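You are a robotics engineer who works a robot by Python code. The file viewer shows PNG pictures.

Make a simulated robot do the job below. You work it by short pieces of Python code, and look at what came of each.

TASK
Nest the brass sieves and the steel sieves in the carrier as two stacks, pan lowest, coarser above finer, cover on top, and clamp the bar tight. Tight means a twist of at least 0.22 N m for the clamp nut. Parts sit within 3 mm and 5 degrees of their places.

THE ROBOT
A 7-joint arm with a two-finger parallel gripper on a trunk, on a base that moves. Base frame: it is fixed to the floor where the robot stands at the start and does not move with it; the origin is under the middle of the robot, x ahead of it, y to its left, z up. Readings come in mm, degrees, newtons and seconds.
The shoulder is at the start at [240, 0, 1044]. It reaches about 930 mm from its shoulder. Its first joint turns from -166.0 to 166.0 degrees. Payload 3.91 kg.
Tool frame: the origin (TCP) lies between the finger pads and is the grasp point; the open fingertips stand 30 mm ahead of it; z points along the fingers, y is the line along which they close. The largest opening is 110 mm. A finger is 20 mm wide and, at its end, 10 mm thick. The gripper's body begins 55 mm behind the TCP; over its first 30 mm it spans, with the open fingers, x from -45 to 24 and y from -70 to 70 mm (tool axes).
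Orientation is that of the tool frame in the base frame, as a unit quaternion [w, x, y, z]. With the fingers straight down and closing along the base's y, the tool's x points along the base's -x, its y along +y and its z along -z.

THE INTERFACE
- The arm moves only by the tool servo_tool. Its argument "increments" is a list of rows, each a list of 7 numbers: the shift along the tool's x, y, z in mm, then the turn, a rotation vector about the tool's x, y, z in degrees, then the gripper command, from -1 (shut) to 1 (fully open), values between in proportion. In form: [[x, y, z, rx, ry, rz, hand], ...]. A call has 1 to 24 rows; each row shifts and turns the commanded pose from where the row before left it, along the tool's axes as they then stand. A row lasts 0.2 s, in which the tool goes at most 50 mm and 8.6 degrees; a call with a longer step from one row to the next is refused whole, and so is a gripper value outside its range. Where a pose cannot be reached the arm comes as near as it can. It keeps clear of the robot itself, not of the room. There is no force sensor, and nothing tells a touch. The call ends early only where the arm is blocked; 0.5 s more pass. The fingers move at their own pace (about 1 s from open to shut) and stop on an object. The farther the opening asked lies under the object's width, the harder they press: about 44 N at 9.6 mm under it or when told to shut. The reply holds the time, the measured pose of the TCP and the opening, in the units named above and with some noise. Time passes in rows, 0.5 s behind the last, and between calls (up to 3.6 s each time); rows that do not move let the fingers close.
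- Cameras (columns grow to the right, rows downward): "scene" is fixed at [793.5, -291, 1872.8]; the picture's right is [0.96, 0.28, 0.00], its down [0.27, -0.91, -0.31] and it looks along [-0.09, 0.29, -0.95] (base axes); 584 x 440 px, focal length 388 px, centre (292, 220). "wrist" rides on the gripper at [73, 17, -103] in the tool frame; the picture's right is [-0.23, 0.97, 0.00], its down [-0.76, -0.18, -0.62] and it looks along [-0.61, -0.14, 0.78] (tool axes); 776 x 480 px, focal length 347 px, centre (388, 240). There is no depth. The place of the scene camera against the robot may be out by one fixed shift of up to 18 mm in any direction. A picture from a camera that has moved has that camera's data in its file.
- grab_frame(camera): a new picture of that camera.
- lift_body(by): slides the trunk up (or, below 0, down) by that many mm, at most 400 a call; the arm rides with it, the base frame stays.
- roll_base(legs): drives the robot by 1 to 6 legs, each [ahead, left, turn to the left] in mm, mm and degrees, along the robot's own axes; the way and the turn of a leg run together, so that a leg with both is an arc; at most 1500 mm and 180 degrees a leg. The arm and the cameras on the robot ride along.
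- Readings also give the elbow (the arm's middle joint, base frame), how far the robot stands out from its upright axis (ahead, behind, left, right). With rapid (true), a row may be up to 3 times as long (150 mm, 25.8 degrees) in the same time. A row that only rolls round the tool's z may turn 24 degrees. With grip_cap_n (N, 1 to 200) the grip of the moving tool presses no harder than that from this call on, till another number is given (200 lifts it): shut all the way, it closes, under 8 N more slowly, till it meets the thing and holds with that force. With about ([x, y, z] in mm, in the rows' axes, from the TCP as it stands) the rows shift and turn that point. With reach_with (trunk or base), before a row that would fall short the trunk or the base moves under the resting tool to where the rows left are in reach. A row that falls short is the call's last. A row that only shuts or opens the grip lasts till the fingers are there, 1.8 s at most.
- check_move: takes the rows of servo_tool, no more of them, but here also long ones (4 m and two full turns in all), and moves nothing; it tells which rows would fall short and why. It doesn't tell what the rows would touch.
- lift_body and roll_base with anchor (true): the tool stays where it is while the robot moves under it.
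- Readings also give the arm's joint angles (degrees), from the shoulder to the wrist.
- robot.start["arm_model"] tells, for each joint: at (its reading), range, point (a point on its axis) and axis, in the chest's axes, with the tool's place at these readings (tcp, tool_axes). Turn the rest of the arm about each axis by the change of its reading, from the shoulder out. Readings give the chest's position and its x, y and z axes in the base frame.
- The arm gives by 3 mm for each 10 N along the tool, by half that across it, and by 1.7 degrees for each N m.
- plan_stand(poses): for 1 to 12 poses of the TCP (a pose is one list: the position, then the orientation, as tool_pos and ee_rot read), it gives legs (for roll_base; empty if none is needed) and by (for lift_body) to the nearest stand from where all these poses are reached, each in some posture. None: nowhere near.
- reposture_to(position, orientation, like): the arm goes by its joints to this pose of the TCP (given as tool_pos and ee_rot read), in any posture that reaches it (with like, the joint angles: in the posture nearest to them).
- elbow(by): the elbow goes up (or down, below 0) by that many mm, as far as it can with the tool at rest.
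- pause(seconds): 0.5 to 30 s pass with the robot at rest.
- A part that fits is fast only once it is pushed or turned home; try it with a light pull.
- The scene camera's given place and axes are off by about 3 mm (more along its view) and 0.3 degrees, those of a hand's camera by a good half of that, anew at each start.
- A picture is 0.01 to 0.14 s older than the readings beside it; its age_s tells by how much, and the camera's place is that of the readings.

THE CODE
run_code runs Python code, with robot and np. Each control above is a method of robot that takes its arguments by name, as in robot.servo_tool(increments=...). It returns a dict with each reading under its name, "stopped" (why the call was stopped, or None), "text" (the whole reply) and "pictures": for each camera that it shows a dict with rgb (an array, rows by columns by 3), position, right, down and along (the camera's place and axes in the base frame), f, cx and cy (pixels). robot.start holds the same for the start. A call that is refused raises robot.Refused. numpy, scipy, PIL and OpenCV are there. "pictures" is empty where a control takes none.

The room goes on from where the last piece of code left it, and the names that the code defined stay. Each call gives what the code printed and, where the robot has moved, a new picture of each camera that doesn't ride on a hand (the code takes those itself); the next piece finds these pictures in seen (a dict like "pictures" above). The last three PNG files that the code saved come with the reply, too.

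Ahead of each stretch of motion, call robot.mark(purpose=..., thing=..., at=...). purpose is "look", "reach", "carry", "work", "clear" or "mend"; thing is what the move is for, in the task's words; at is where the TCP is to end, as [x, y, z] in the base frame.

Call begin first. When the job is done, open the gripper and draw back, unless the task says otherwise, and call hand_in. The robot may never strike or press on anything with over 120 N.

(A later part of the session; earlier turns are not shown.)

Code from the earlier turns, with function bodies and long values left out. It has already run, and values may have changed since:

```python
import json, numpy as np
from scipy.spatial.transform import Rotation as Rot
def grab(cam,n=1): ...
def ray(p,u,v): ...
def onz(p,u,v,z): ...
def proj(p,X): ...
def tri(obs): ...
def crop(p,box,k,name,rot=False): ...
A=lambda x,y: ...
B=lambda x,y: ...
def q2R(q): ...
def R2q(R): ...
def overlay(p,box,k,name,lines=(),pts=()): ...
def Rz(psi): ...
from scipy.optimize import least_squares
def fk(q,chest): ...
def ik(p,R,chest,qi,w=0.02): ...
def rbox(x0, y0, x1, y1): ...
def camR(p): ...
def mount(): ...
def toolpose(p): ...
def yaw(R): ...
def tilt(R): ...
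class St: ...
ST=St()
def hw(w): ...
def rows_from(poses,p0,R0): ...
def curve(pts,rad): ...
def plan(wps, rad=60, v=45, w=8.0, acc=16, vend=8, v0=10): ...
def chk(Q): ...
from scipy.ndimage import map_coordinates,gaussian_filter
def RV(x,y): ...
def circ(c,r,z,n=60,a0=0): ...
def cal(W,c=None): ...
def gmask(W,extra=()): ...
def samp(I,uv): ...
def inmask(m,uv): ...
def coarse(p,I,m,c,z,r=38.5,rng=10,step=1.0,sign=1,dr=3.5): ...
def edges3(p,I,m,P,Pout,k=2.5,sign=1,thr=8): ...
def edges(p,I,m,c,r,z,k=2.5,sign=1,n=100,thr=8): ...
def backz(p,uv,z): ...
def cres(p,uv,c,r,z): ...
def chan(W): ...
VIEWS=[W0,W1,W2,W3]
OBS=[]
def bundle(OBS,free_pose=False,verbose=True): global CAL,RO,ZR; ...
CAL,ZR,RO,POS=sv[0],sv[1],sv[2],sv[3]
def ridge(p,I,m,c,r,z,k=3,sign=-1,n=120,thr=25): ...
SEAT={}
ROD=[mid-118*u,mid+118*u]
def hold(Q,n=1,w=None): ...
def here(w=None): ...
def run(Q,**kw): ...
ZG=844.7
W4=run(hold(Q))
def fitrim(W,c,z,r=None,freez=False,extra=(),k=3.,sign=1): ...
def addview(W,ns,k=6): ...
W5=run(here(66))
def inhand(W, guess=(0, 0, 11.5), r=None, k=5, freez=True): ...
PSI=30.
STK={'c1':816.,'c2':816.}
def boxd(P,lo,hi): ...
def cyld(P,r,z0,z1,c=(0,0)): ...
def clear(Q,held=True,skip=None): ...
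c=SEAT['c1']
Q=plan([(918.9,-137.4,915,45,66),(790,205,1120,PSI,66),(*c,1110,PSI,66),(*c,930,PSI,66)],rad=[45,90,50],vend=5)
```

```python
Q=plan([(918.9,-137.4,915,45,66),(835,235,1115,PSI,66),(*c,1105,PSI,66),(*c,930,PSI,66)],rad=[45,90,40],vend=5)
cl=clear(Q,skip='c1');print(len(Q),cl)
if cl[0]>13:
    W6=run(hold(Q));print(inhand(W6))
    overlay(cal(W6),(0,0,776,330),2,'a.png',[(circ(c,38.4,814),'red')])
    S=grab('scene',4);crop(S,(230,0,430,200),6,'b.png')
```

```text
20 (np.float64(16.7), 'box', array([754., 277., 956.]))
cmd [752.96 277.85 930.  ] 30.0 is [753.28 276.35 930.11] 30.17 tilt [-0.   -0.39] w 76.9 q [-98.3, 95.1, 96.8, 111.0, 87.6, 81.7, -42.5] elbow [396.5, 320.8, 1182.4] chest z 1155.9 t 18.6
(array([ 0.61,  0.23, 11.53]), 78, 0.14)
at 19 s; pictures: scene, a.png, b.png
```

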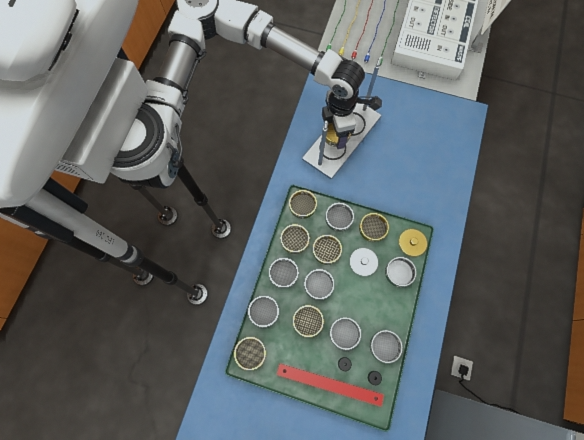

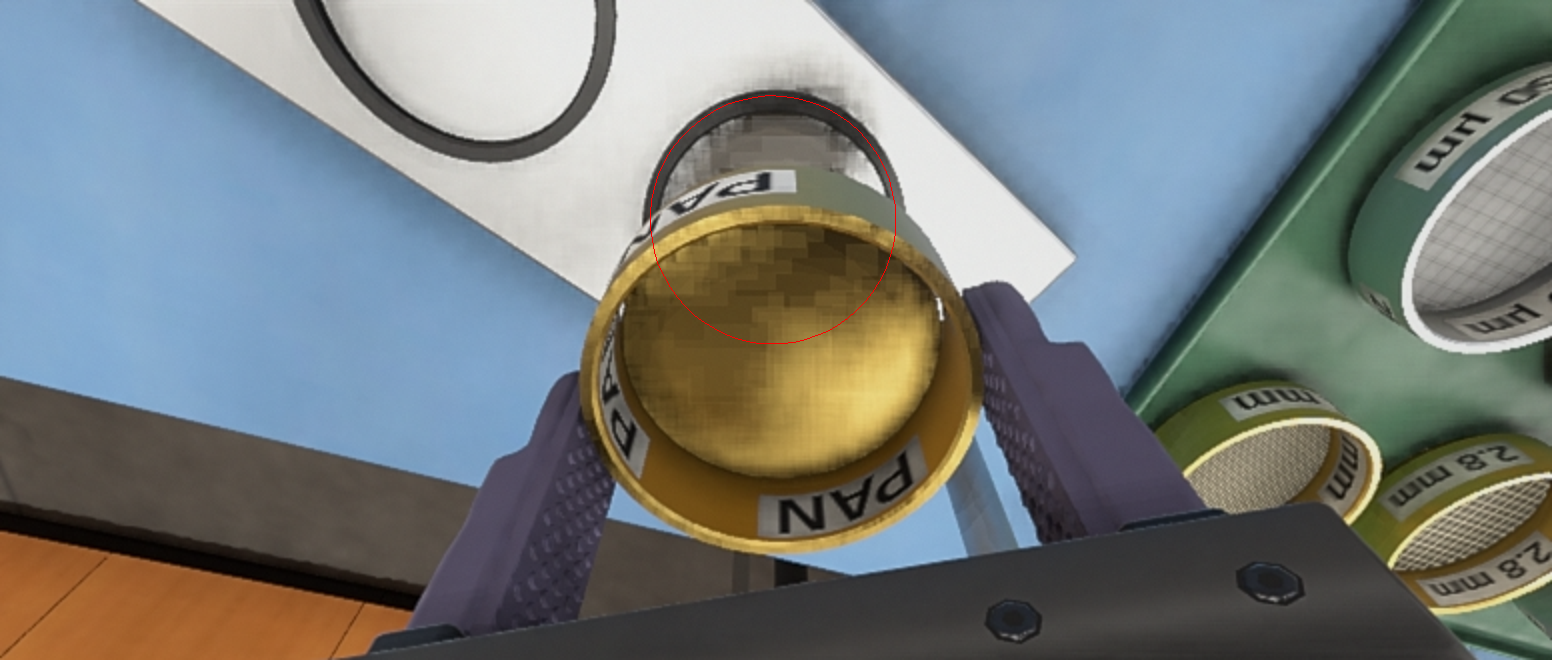

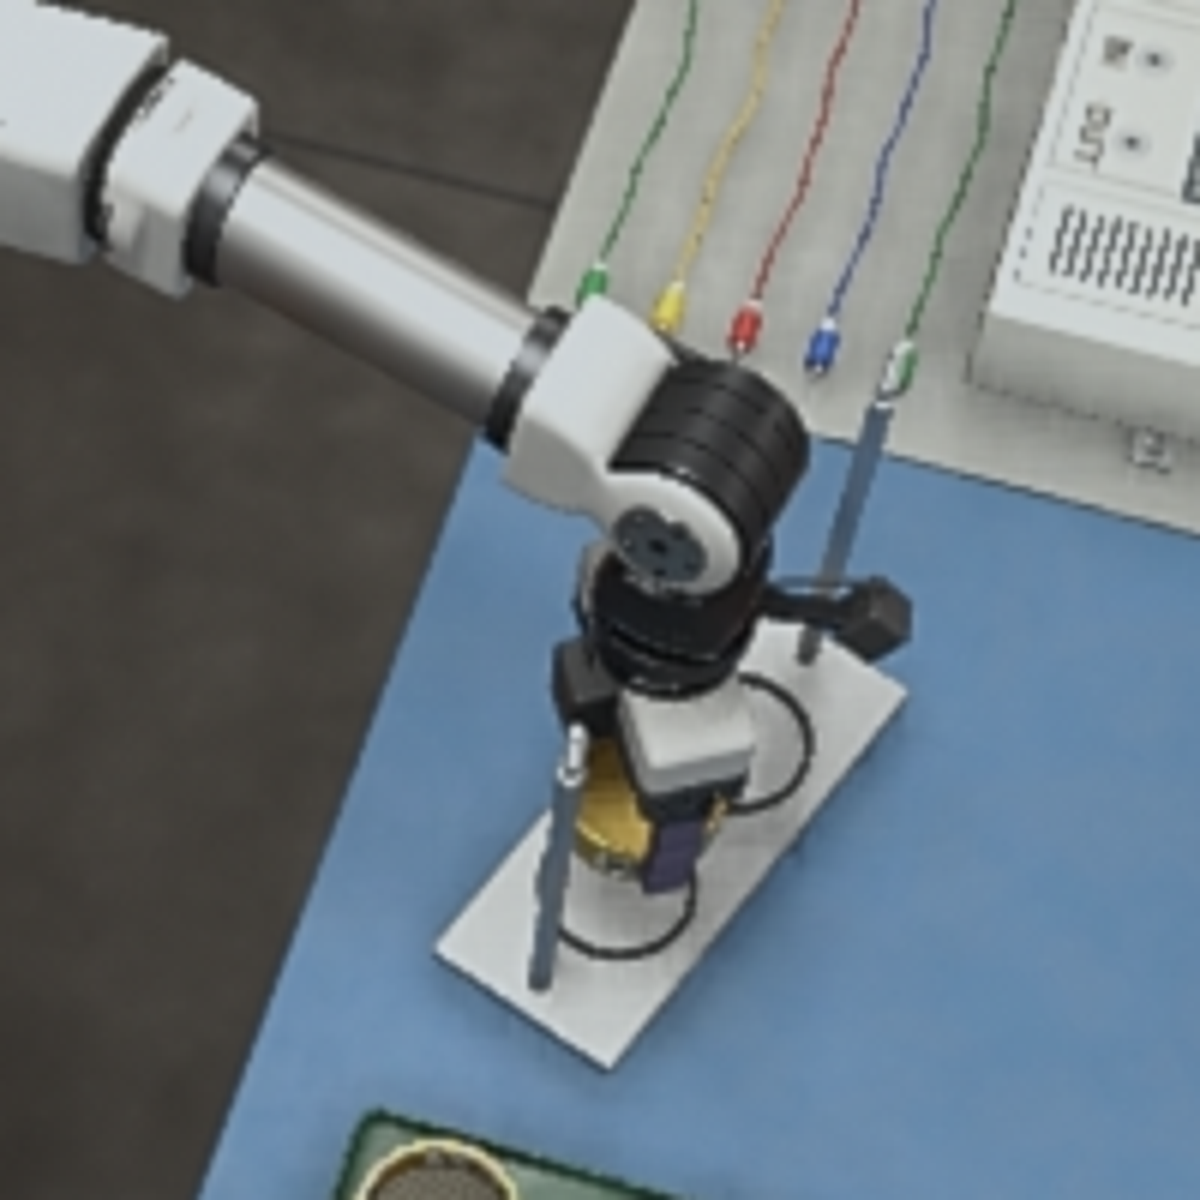

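```python
def heldP(W,o=(0.5,0.2,11.5),H=25.,r=39.6):
    t,Rt=toolpose(W);a=np.linspace(0,2*np.pi,60)
    return t+np.vstack([np.stack([o[0]+r*np.cos(a),o[1]+r*np.sin(a),np.full(60,o[2]+h)],1) for h in (0,H)])@Rt.T
W=W6;p=cal(W);I=chan(W);m=gmask(W,[heldP(W)]);t,Rt=toolpose(W)
def sil(p,c,r,z0,z1,outer,n=160):
    # silhouette of a wall between z0 and z1
    P=circ(c,r,z1,n);d=P[:,:2]-c;facing=((p['position'][:2]-P[:,:2])*d).sum(1)>0
    P[:,2]=np.where(facing==outer,z0,z1);return P
def seatfit(W,c,m,ro=40.6,ri=36.2,z0=812,z1=816,free=False):
    p=cal(W);I=chan(W);x=np.r_[c,ro,ri]
    for it in range(3):
        es=[]
        for r,outer in [(x[2],True),(x[3],False)]:
            P=sil(p,x[:2],r,z0,z1,outer)
            for z in (z0,z1):
                e=edges(p,I,m,x[:2],r,z,k=3,sign=-1 if outer else 1,n=160)
                if len(e)==0: continue
                X=backz(p,e,z)[:,:2];facing=((p['position'][:2]-X)*(X-x[:2])).sum(1)>0
                e=e[(facing==outer)==(z==z0)]
                if len(e): es.append((e,outer,z))
        f=lambda y:np.concatenate([cres(p,e,y[:2],y[2] if o else y[3],z) for e,o,z in es]+[(y[2:]-[ro,ri])*(0.01 if free else 100)])
        s=least_squares(f,x,loss='cauchy',f_scale=.3);x=s.x
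    return x,[len(e[0]) for e in es],round(float(np.median(np.abs(s.fun))),2)
for k in ['c1','c2']:
    print(k,seatfit(W,SEAT[k],m,free=True),seatfit(W,SEAT[k],m))
print(t,t+Rt@[0.6,0.25,38])
overlay(p,(130,0,470,130),4.5,'a.png',[(circ(SEAT[k],r,z),col) for k in SEAT for r,z,col in [(40.6,812,'red'),(36.2,816,'cyan')]])
G=dict(p);G['rgb']=255*(p['rgb']/255)**0.5
crop(G,(310,30,470,130),9,'b.png')
```

```text
c1 (array([751.58, 276.97,  41.08,  36.24]), [50, 12, 2, 53], 0.12) (array([752.07, 277.03,  40.6 ,  36.2 ]), [50, 12, 2, 51], 0.33)
c2 (array([789.5 , 374.74,  41.38,  36.44]), [21, 54, 51, 23], 0.16) (array([789.12, 374.47,  40.6 ,  36.2 ]), [21, 54, 52, 23], 0.44)
[753.28 276.35 930.11] [754.18 276.43 892.12]
at 19 s; pictures: a.png, b.png
```

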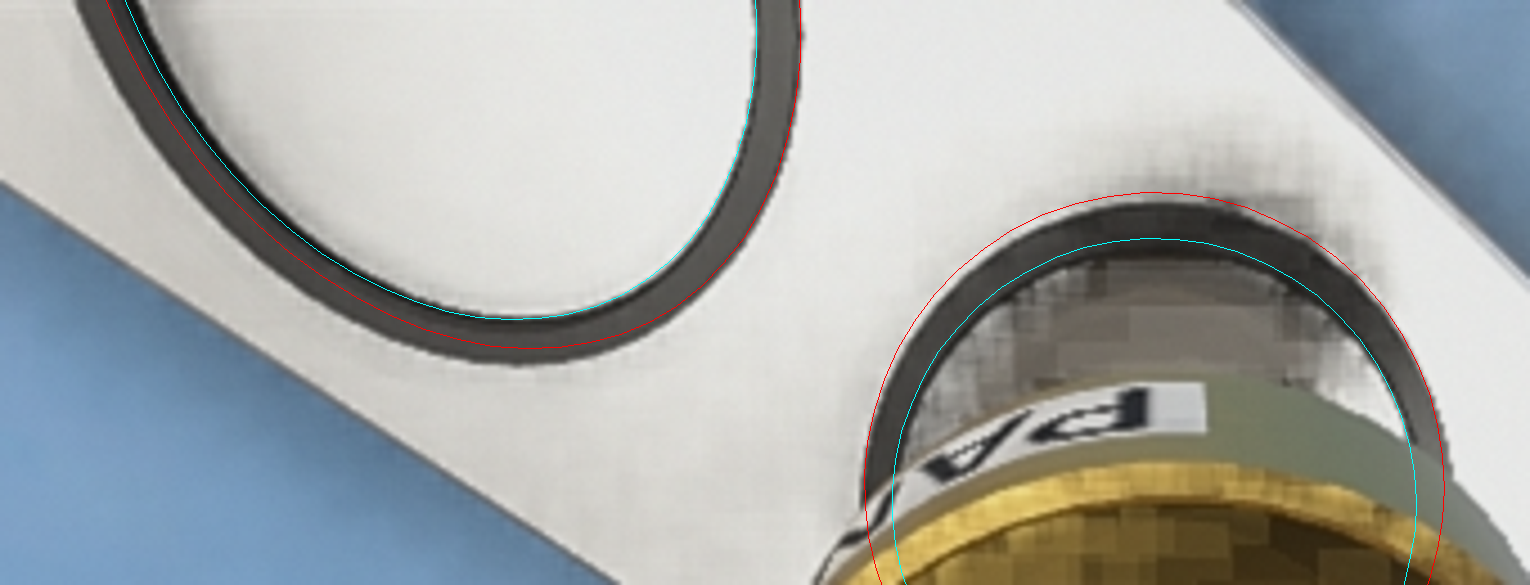

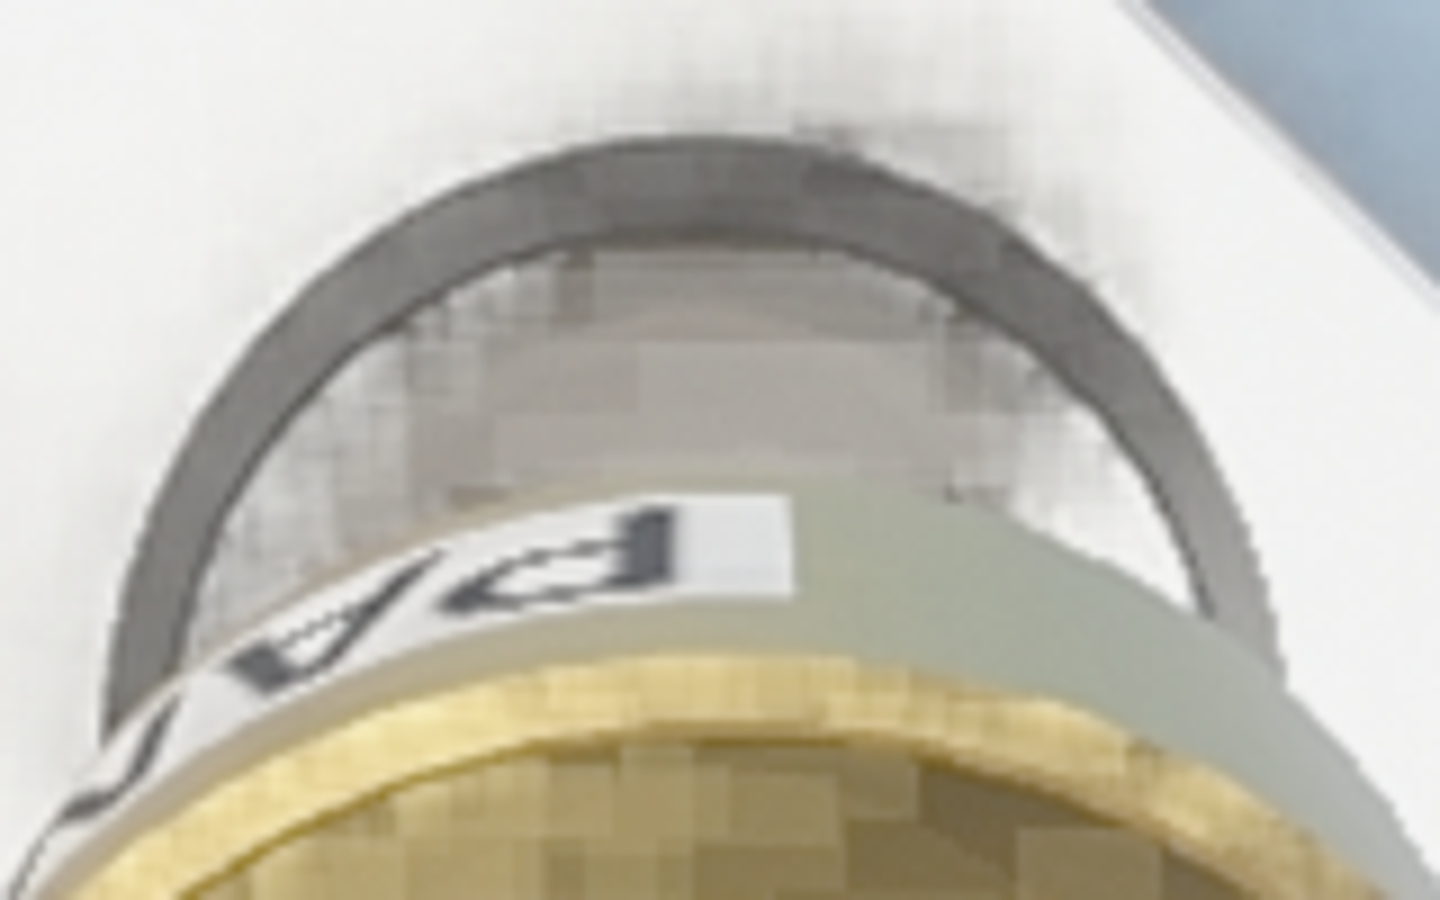

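```python
c=ST.p[:2]+[-2.2,0.6]
Q=plan([(*c,867,PSI,66)],vend=5)
W7=run(hold(Q));W=W7;o=inhand(W);print(o)
p=cal(W);m=gmask(W,[heldP(W)]);t,Rt=toolpose(W)
print(seatfit(W,SEAT['c1'],m,41.1,36.2,free=True),seatfit(W,SEAT['c1'],m,41.1,36.2),seatfit(W,SEAT['c2'],m,41.1,36.2))
print(t,t+Rt@[0.6,0.25,38])
G=dict(p);G['rgb']=255*(p['rgb']/255)**0.7
overlay(G,(280,40,500,170),7,'a.png',[(circ(SEAT['c1'],41.1,812),'red')])
crop(W,(0,0,776,330),2,'b.png')
```

```text
cmd [750.76 278.45 867.  ] 30.0 is [752.56 278.03 866.78] 30.25 tilt [ 0.1  -0.31] w 76.9 q [-97.5, 90.4, 102.6, 109.7, 94.0, 77.8, -42.8] elbow [399.5, 319.2, 1147.6] chest z 1155.2 t 19.9
(array([ 0.63,  0.24, 11.52]), 58, 0.22)
(array([752.3 , 278.25,  40.56,  36.2 ]), [36], 0.08) (array([751.77, 278.02,  41.1 ,  36.2 ]), [35], 0.12) (array([789.5 , 375.33,  41.1 ,  36.2 ]), [23, 56, 54, 25], 0.3)
[752.56 278.03 866.78] [753.41 278.18 828.78]
at 20 s; pictures: scene, a.png, b.png
```

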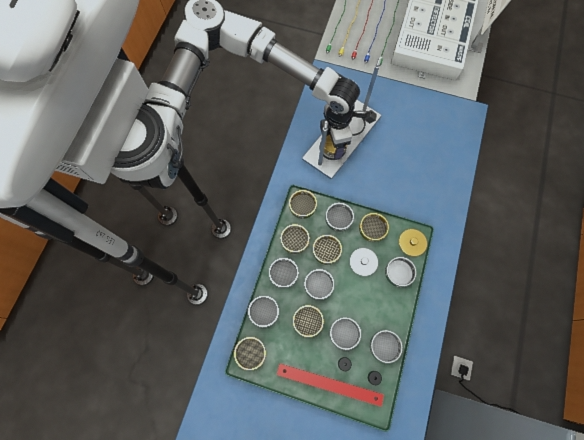

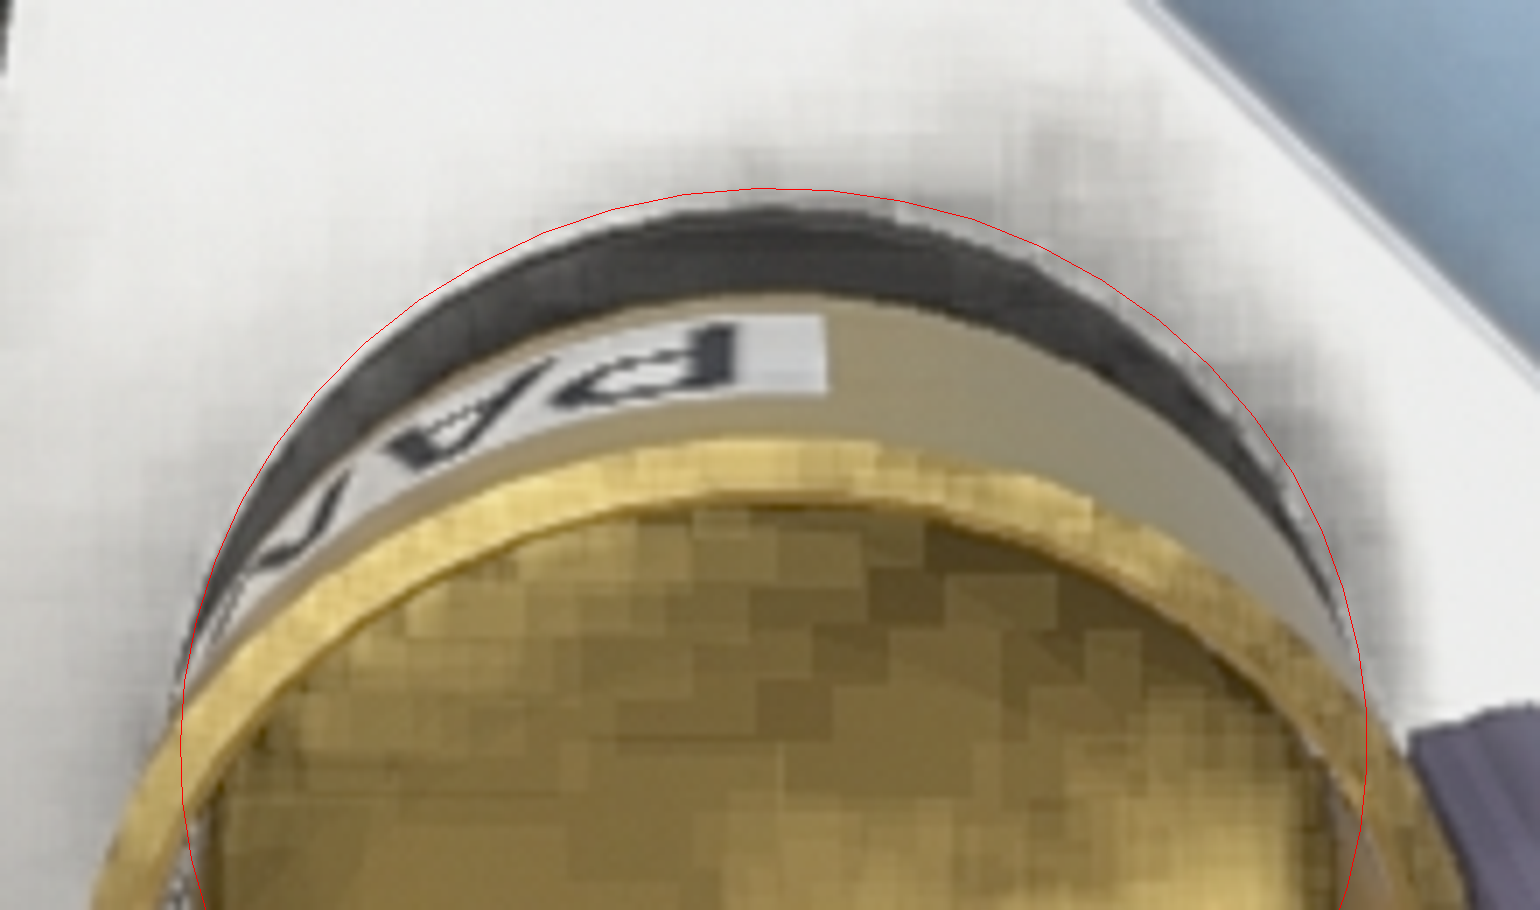

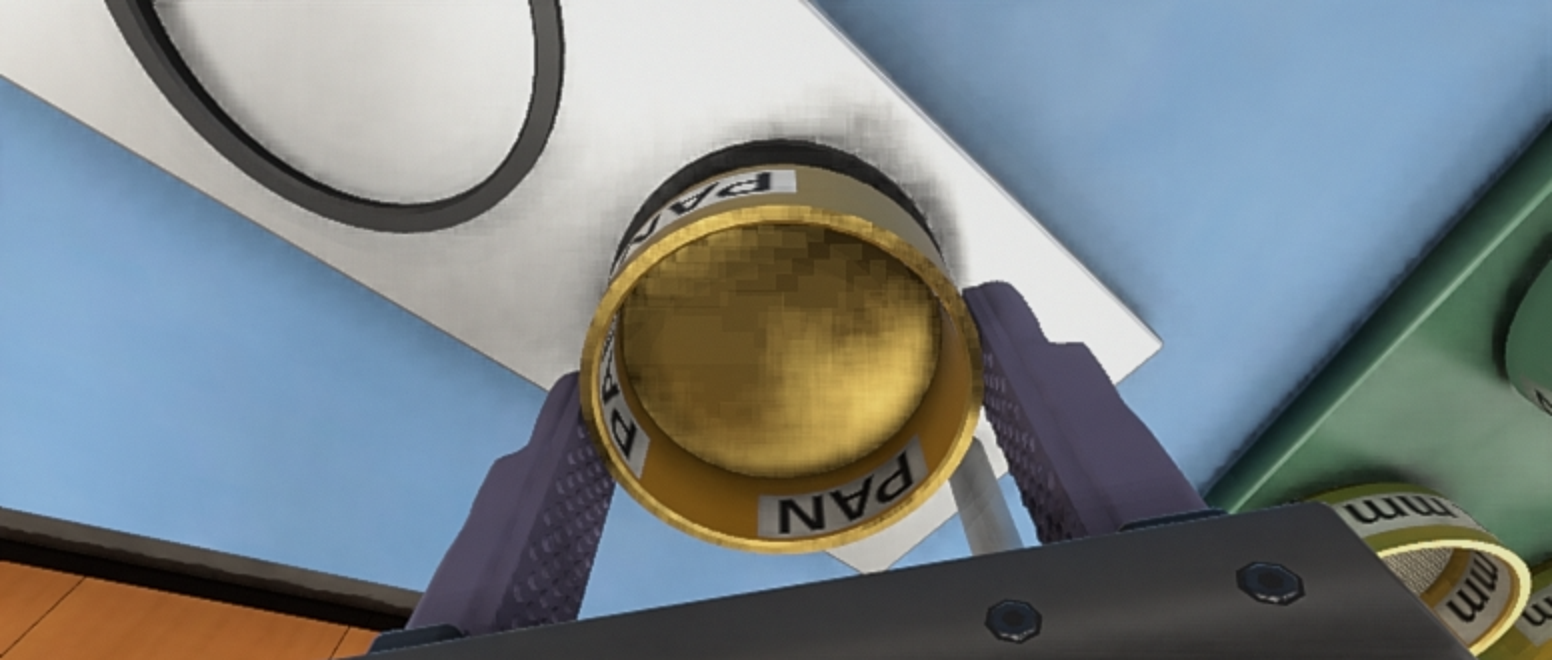

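```python
def steps(c,zs,psi,w): return np.array([[c[0],c[1],z,psi,w] for z in zs],float)
c=ST.p[:2]+[-1.3,0.0]
W8=run(steps(c,[862,858,855,852.5,851,851],PSI,66));W=W8;print(inhand(W),ST.r['tool_pos'])
def seatz(W,c,m):
    out=[]
    for z0 in [810,812,814]:
        for h in (3,4,5):
            out.append((z0,h,seatfit(W,c,m,41.1,36.2,z0,z0+h,free=True)))
    return out
m=gmask(W,[heldP(W)]);t,Rt=toolpose(W)
print(seatfit(W,SEAT['c1'],m,41.1,36.2),seatfit(W,SEAT['c2'],m,41.1,36.2),t+Rt@[0.6,0.25,38])
for Wx in (W7,W8):
    for o in seatz(Wx,SEAT['c2'],gmask(Wx,[heldP(Wx)])): print(o)
G=dict(W);G['rgb']=255*(W['rgb']/255)**0.7
crop(G,(280,40,500,170),7,'a.png')
S=grab('scene',4);crop(S,(290,90,390,190),10,'b.png')
```

```text
cmd [749.46 278.45 851.  ] 30.0 is [749.66 278.4  855.37] 30.17 tilt [ 0.14 -0.38] w 76.9 q [-97.5, 89.5, 103.9, 109.3, 95.2, 76.8, -42.8] elbow [398.0, 322.2, 1146.2] chest z 1155.8 t 21.2
(array([ 0.58,  0.25, 11.59]), 66, 0.2) [750.6, 278.2, 855.2]
(array([751.23, 280.69,  41.1 ,  36.2 ]), [8], 0.24) (array([787.82, 375.33,  41.1 ,  36.2 ]), [23, 56, 54, 25], 0.2) [750.56 278.58 817.38]
(810, 3, (array([788.79, 376.15,  41.42,  36.32]), [23, 48, 54, 25], 0.17))
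(810, 4, (array([788.96, 376.15,  41.5 ,  36.48]), [23, 56, 54, 25], 0.24))
(810, 5, (array([789.18, 376.05,  41.41,  36.64]), [23, 56, 54, 25], 0.09))
(812, 3, (array([789.23, 375.21,  40.92,  35.88]), [23, 53, 54, 25], 0.18))
(812, 4, (array([789.4 , 375.21,  40.99,  36.03]), [23, 56, 54, 25], 0.25))
(812, 5, (array([789.61, 375.09,  40.87,  36.19]), [23, 56, 54, 25], 0.09))
(814, 3, (array([789.9 , 374.97,  41.1 ,  36.12]), [23, 56, 50, 25], 0.22))
(814, 4, (array([790.01, 374.48,  40.73,  35.83]), [23, 56, 54, 25], 0.23))
(814, 5, (array([790.05, 374.12,  40.33,  35.74]), [23, 56, 54, 25], 0.09))
(810, 3, (array([786.51, 373.94,  39.18,  34.19]), [24, 32, 33, 26], 0.56))
(810, 4, (array([786.33, 373.63,  38.82,  33.98]), [24, 29, 35, 26], 0.57))
(810, 5, (array([786.66, 374.19,  39.48,  34.69]), [24, 29, 33, 26], 0.47))
(812, 3, (array([787.78, 375.43,  41.23,  36.14]), [23, 40, 54, 25], 0.15))
(812, 4, (array([787.08, 373.68,  39.36,  34.55]), [24, 29, 32, 26], 0.48))
(812, 5, (array([788.12, 375.34,  41.21,  36.44]), [23, 56, 54, 25], 0.09))
(814, 3, (array([788.23, 374.42,  40.68,  35.66]), [23, 46, 54, 25], 0.15))
(814, 4, (array([788.39, 374.41,  40.73,  35.81]), [23, 56, 54, 25], 0.22))
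(814, 5, (array([788.57, 374.3 ,  40.63,  35.95]), [23, 56, 54, 25], 0.09))
at 21 s; pictures: scene, a.png, b.png
```

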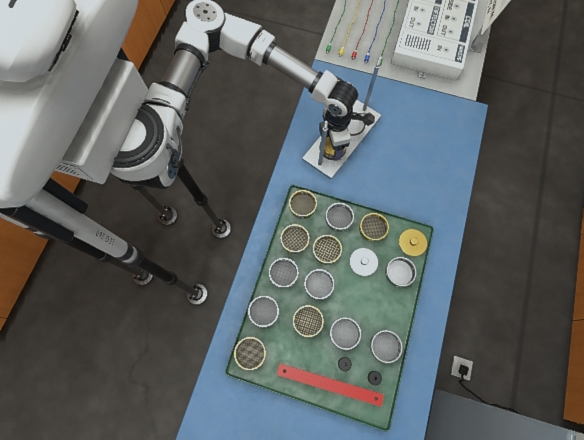

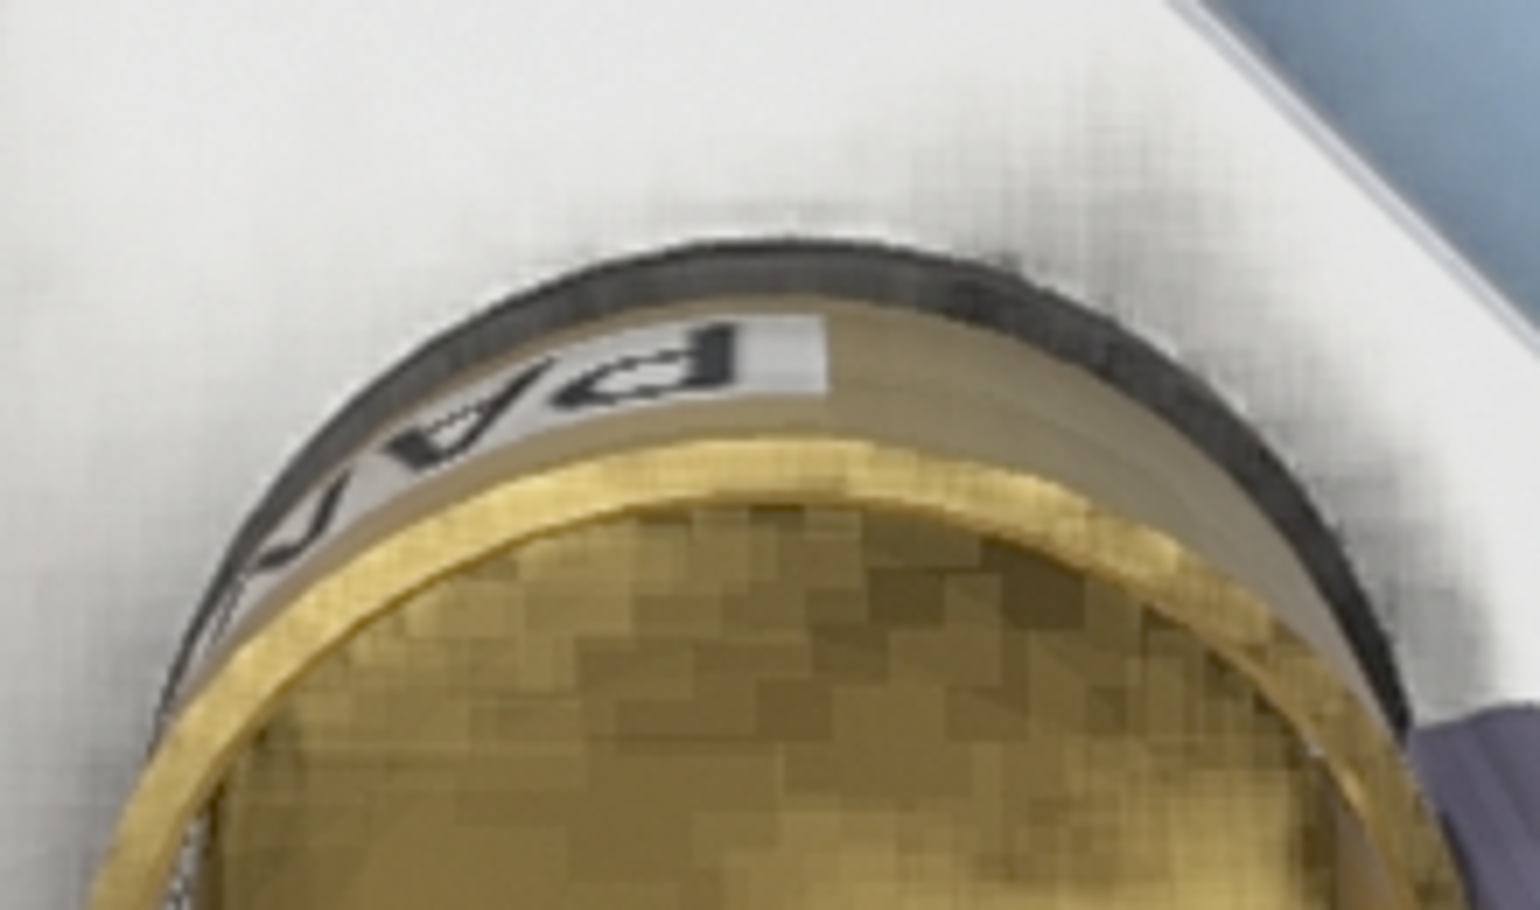

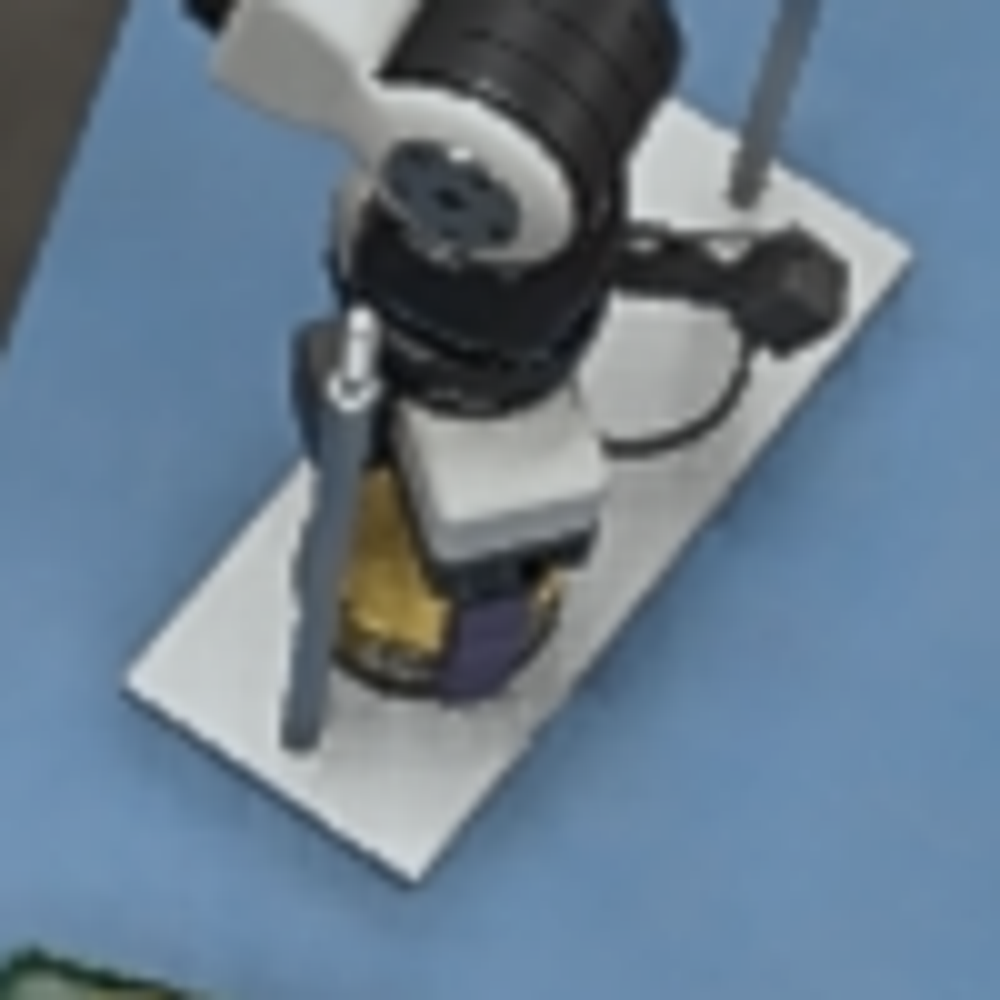

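```python
def wallH(W,zr,c,r=39.1,sign=1,ch=0):
    p=cal(W);I=gaussian_filter(W['rgb'][...,ch].astype(float),0.6);t,Rt=toolpose(W);out=[]
    for a in np.radians(np.arange(-40,50,10)):
        hs=np.arange(18,34,0.1);P=np.stack([np.full(len(hs),c[0]+r*np.cos(a)),np.full(len(hs),c[1]+r*np.sin(a)),zr+hs],1)
        v=samp(I,proj(p,t+P@Rt.T));g=sign*(v[:-10]-v[10:]);out.append(round(hs[5+g.argmax()],1))
    return out
print(wallH(W8,11.55,(0.58,0.25)),wallH(W7,11.55,(0.58,0.25)),wallH(W5,11.55,(0.58,0.25)))
print(wallH(W8,11.55,(0.58,0.25),r=39.25))
# tray floor and table from the wrist views
C0,C1,C2,C3=[cal(W) for W in VIEWS[:4]]
for nm,(p,q) in dict(a=(C3,RV(0+85/2.5,440+693/2.5)),b=(C3,RV(0+35/2.5,440+672/2.5))).items(): print(nm,[onz(p,*q,z) for z in (802,806,812)])
```

```text
[np.float64(21.6), np.float64(22.8), np.float64(19.2), np.float64(21.7), np.float64(21.6), np.float64(24.2), np.float64(24.9), np.float64(24.7), np.float64(24.5)] [np.float64(23.9), np.float64(22.8), np.float64(25.3), np.float64(25.6), np.float64(25.7), np.float64(25.6), np.float64(24.9), np.float64(24.7), np.float64(26.1)] [np.float64(23.8), np.float64(21.7), np.float64(19.9), np.float64(21.7), np.float64(21.6), np.float64(21.5), np.float64(25.0), np.float64(24.9), np.float64(26.1)]
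[np.float64(20.0), np.float64(22.6), np.float64(18.8), np.float64(21.2), np.float64(21.1), np.float64(23.6), np.float64(24.3), np.float64(24.1), np.float64(24.0)]
a [array([1044.08, -353.92,  802.  ]), array([1043.04, -349.53,  806.  ]), array([1041.48, -342.94,  812.  ])]
b [array([1046.31, -363.31,  802.  ]), array([1045.24, -358.77,  806.  ]), array([1043.63, -351.96,  812.  ])]
at 21 s; pictures: none, as the robot has not moved
```

```python
robot.mark(purpose='clear',thing='brass pan',at=[float(ST.p[0]),float(ST.p[1]),855])
W9=run(steps(ST.p,[854.5],PSI,66)) if False else None
W9=run(np.vstack([steps(ST.p,[854.5],PSI,92)]*4));W=W9
def fit5(W,c,z,r=None,extra=(),k=4):
    p=cal(W);I=chan(W);m=gmask(W,extra);r=RO if r is None else r
    x,_,_=fitrim(W,c,z,r,True,extra,k)
    e=edges(p,I,m,x[:2],r,x[2],k=3,n=200)
    d=p['along']+np.outer((e[:,0]-p['cx'])/p['f'],p['right'])+np.outer((e[:,1]-p['cy'])/p['f'],p['down'])
    def f(y):
        n=Rot.from_rotvec(np.radians([y[3],y[4],0])).apply([0,0,1.]);s=((y[:3]-p['position'])@n)/(d@n)
        return (np.linalg.norm(p['position']+d*s[:,None]-y[:3],axis=1)-r)*p['f']/s
    s=least_squares(f,np.r_[x,0,0],loss='cauchy',f_scale=.3);return s.x,len(e),round(float(np.median(np.abs(s.fun))),2)
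print(fitrim(W,[750.6,278.5],843.7,freez=True),fit5(W,[750.6,278.5],843.7))
print(seatfit(W,SEAT['c2'],gmask(W,[heldP(W)]),41.,36.2,812.7,817.7,free=True))
crop(W,(0,0,776,330),2,'a.png')
```

```text
cmd [749.46 278.45 854.5 ] 30.0 is [749.66 278.29 855.37] 30.17 tilt [ 0.13 -0.39] w 91.8 q [-97.6, 89.6, 103.8, 109.5, 95.2, 76.8, -42.9] elbow [400.6, 323.2, 1146.3] chest z 1155.5 t 22.1
(array([750.27, 278.44, 843.61]), 64, 0.12) (array([750.33, 278.43, 843.69,   0.31,   0.04]), 92, 0.16)
(array([788.29, 374.99,  41.04,  36.29]), [23, 56, 54, 25], 0.1)
at 22 s; pictures: scene, a.png
```

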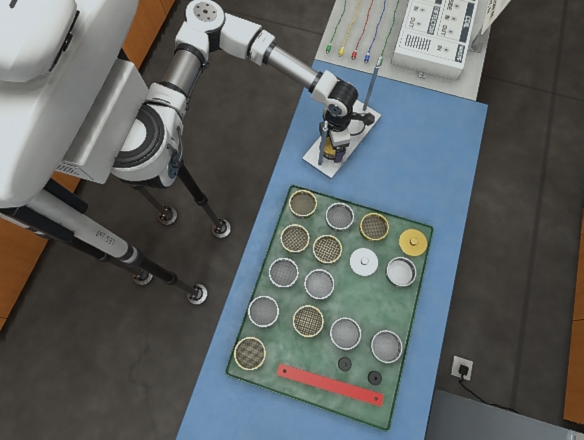

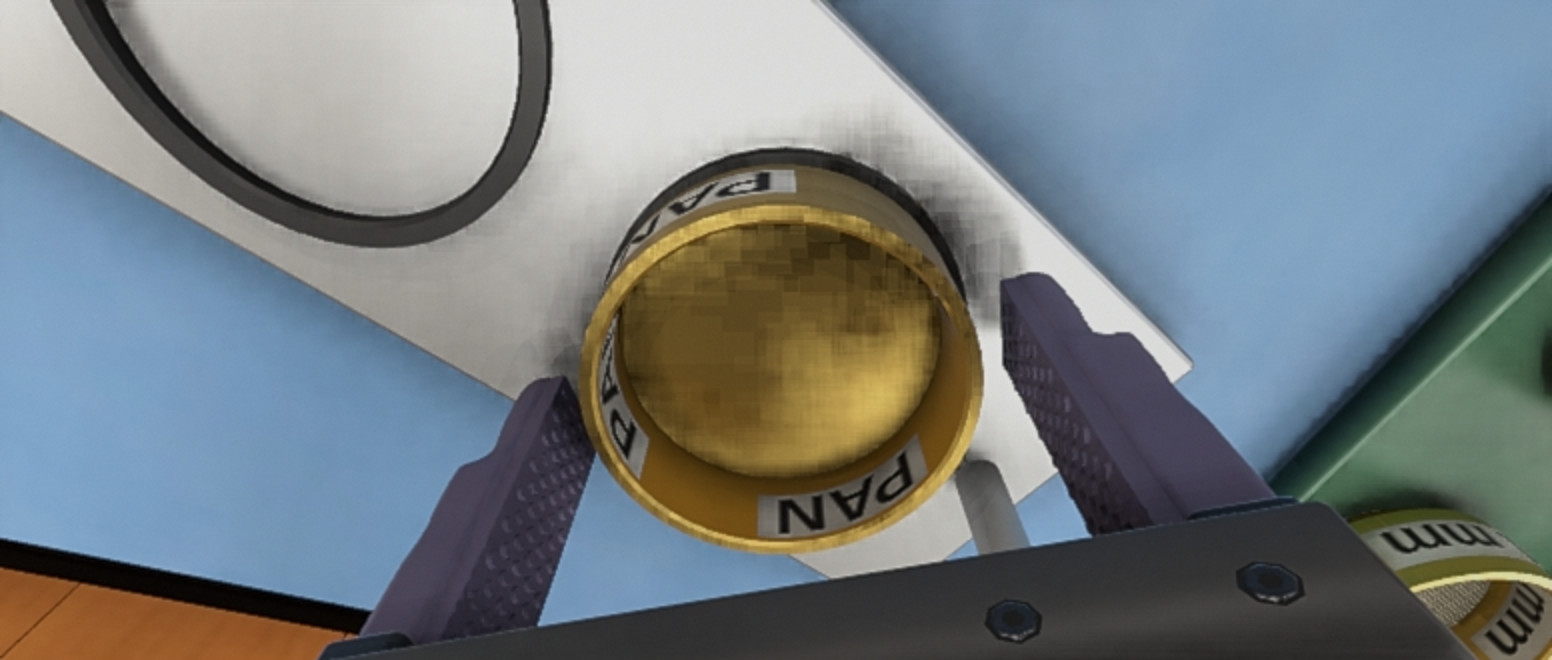

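```python
STK['c1']=843.7;SEAT['c1']=np.array([751.2,278.0]);SEAT['c2']=np.array([788.8,375.0])
u=SEAT['c2']-SEAT['c1'];u/=np.linalg.norm(u);mid=(SEAT['c1']+SEAT['c2'])/2;ROD=[mid-118*u,mid+118*u]
POS['span']=np.array([1021.4,-39.7]);c=POS['span']
robot.mark(purpose='reach',thing='steel pan',at=[c[0],c[1],ZG])
c0=ST.p[:2]
Q=plan([(*c0,1075,PSI,94),(850,235,1085,PSI,96),(*c,950,45,96),(*c,895,45,96)],rad=[60,70,40],vend=6)
cl=clear(Q,held=False,skip='c1');print(len(Q),cl,chk(Q))
if cl[0]>12:
    W10=run(hold(Q));W=W10
    print(fitrim(W,c,ZR,freez=True,k=6),fitrim(W,c,ZR,k=6))
    crop(W,(0,0,776,480),2,'a.png',rot=True)
```

```text
19 (np.float64(17.7), 'box', array([749., 278., 955.])) every row is in reach
cmd [1021.4  -39.7  895. ] 45.0 is [1021.43  -40.27  896.09] 45.04 tilt [ 0.19 -0.16] w 96.1 q [-37.3, 93.0, 102.1, 75.9, 84.4, 78.9, -82.9] elbow [721.3, 151.6, 1164.9] chest z 1155.6 t 26.4
(array([1021.21,  -40.3 ,  834.08]), 140, 0.1) (array([1021.  ,  -40.37,  833.2 ]), 140, 0.34)
at 26 s; pictures: scene, a.png
```

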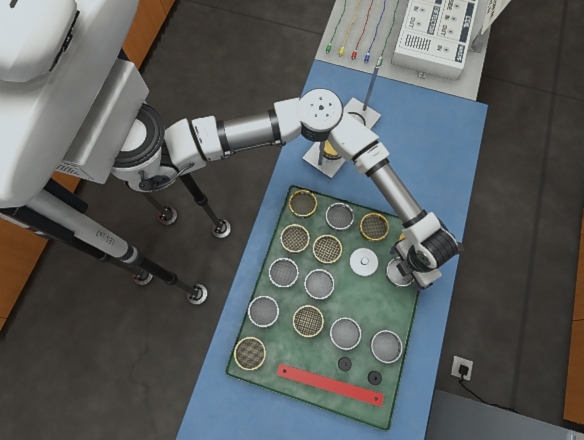

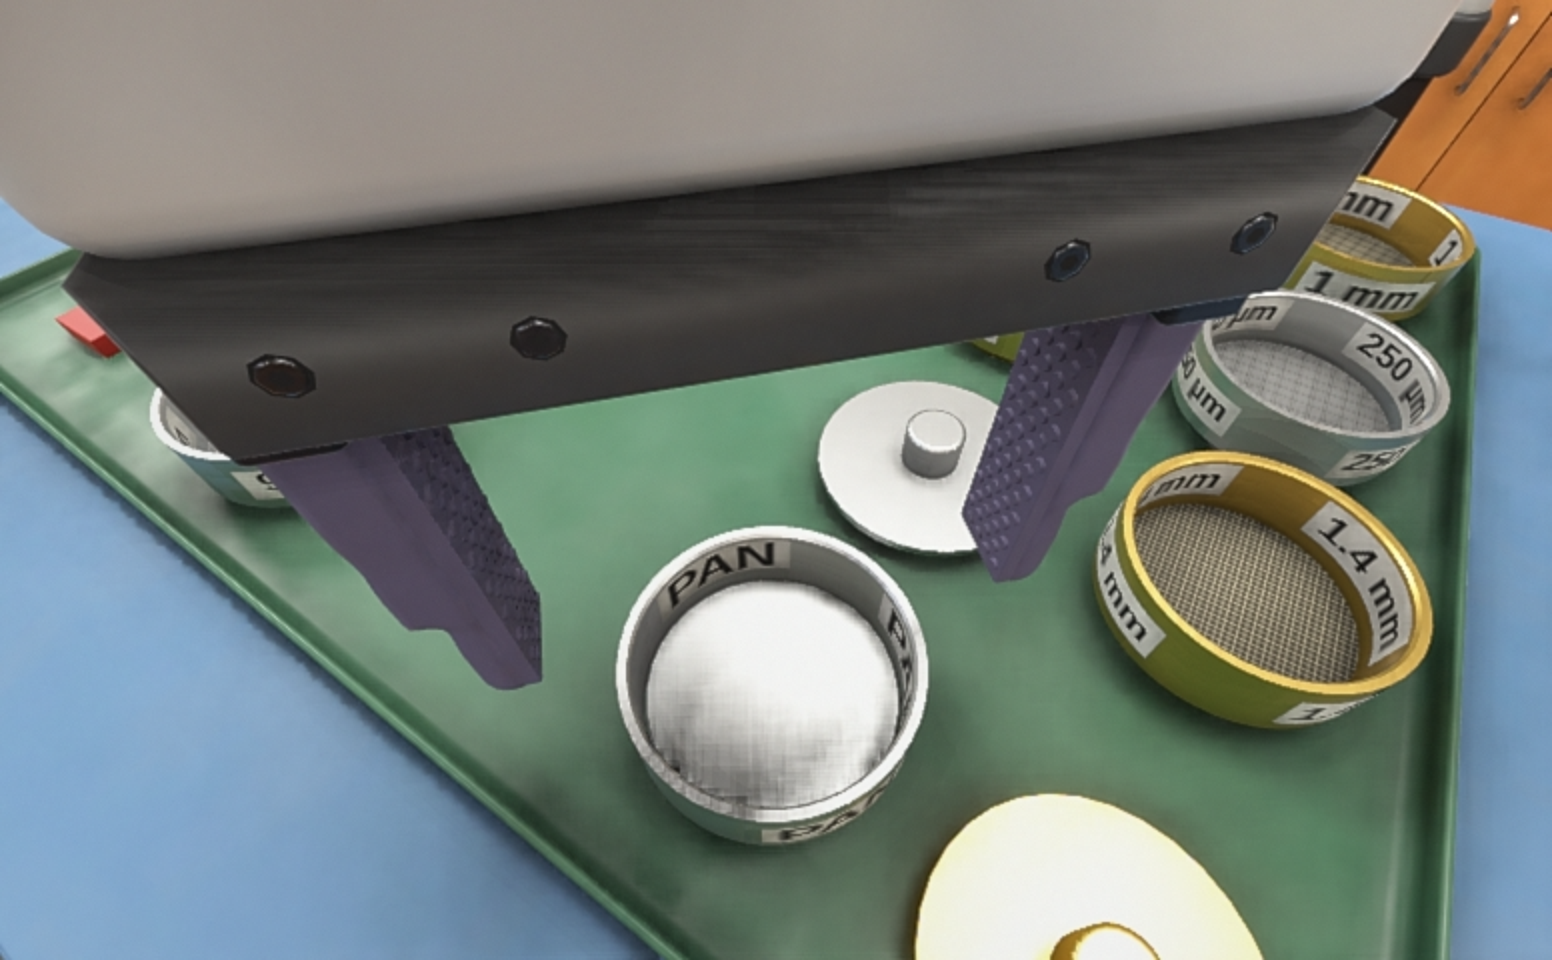

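```python
def close_rows(Q,w=66): return hold(Q,1,w)
c=np.array([1021.2,-39.9])
run(hold(plan([(*c,ZG,45,96)],vend=5)),quiet=True)
W=run(here(66));o=inhand(W);print(o)
def carry(seat,zh,o,lift=915,psi=PSI,w=66,ztop=1105,corr=(0,0),held=True):
    c0=ST.p[:2].copy();c=SEAT[seat]-(Rz(psi)@[o[0],o[1],0])[:2]+corr
    n=np.array([u[1],-u[0]])
    via=SEAT[seat]+85*n-(0 if seat=='c1' else 45)*u
    if c0[0]<800: via=SEAT[seat]+60*n-(15 if seat=='c1' else 45)*u
    Q=plan([(*c0,lift,ST.psi,w),(*via,ztop+10,psi,w),(*c,ztop,psi,w),(*c,zh,psi,w)],rad=[45,90,40],vend=5)
    return Q
if 75<W['w']<79:
    robot.mark(purpose='carry',thing='steel pan',at=[*map(float,SEAT['c2']),855])
    Q=carry('c2',872,o[0],corr=(-1,0));cl=clear(Q,skip='c2');print(len(Q),cl,chk(Q))
    if cl[0]>11:
        W11=W=run(hold(Q));o=inhand(W);print(o)
        p=cal(W);m=gmask(W,[heldP(W,o[0])]);t,Rt=toolpose(W)
        print(seatfit(W,SEAT['c2'],m,41.,36.2,812.7,817.7),t+Rt@(o[0]+[0,0,28]))
        overlay(p,(0,0,776,330),2,'a.png',[(circ(SEAT['c2'],41,812.7),'red'),(circ(SEAT['c1'],39.2,843.7),'red')])
```

```text
cmd [1021.2  -39.9  844.7] 45.0 is [1021.34  -39.57  846.91] 44.98 tilt [ 0.37 -0.3 ] w 77.2 q [-36.4, 89.1, 104.9, 74.1, 87.0, 75.3, -82.6] elbow [723.6, 146.8, 1139.0] chest z 1155.6 t 28.4
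(array([-0.27,  0.23, 12.47]), 92, 0.08)
21 (np.float64(18.5), 'wrist', array([788., 375., 916.])) every row is in reach
cmd [787.92 375.33 872.  ] 30.0 is [789.22 375.19 871.57] 30.17 tilt [-0.14 -0.31] w 77.2 q [-91.6, 89.7, 101.3, 87.9, 89.7, 78.5, -26.5] elbow [435.6, 322.8, 1144.2] chest z 1156.3 t 33.0
(array([-0.29,  0.29, 12.57]), 56, 0.12)
(array([789.13, 373.67,  41.  ,  36.2 ]), [44], 0.14) [789.34 374.7  831.01]
at 33 s; pictures: scene, a.png
```

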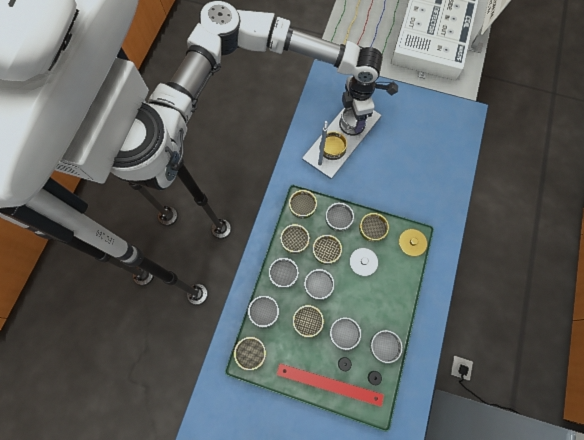

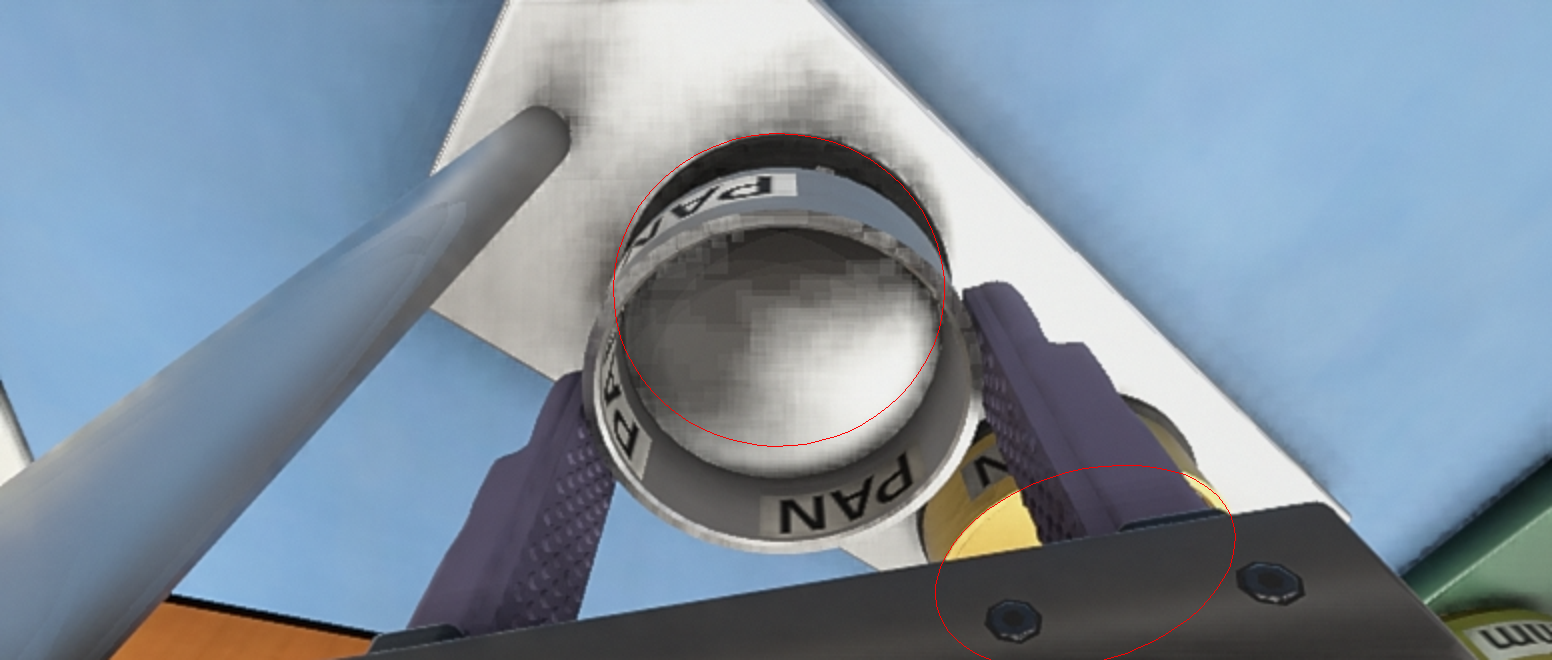

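```python
def setdown(d,zseat,over=1.8,w=66):
    c=ST.p[:2]+d;z0=ST.p[2]
    zs=[z for z in [zseat+11,zseat+6.5,zseat+3,zseat+.3] if z<z0-1]+[zseat-over]
    return run(steps(c,zs,ST.psi,w))
W12=W=setdown([-0.2,-1.0],843.7+12.55);o=inhand(W);t,Rt=toolpose(W)
print(o,'rim z',t[2]-o[0][2],ST.r['tool_pos'][2]-o[0][2])
m=gmask(W,[heldP(W,o[0],r=39.2)]);print(seatfit(W,SEAT['c2'],m,41.,36.2,812.7,817.7),t+Rt@(o[0]+[0,0,28]))
G=dict(W);G['rgb']=255*(W['rgb']/255)**0.7
crop(G,(280,40,500,170),7,'a.png')
```

```text
cmd [787.72 374.33 854.45] 30.0 is [789.72 374.46 856.44] 30.11 tilt [ 0.07 -0.27] w 77.2 q [-91.3, 88.6, 102.5, 87.7, 90.9, 77.3, -26.9] elbow [440.8, 319.7, 1141.8] chest z 1156.4 t 34.4
(array([-0.28,  0.25, 12.56]), 64, 0.11) rim z 843.8800969865689 843.0393820739104
(array([789.41, 374.64,  41.  ,  36.2 ]), [30], 0.05) [789.79 374.15 815.88]
at 34 s; pictures: scene, a.png
```

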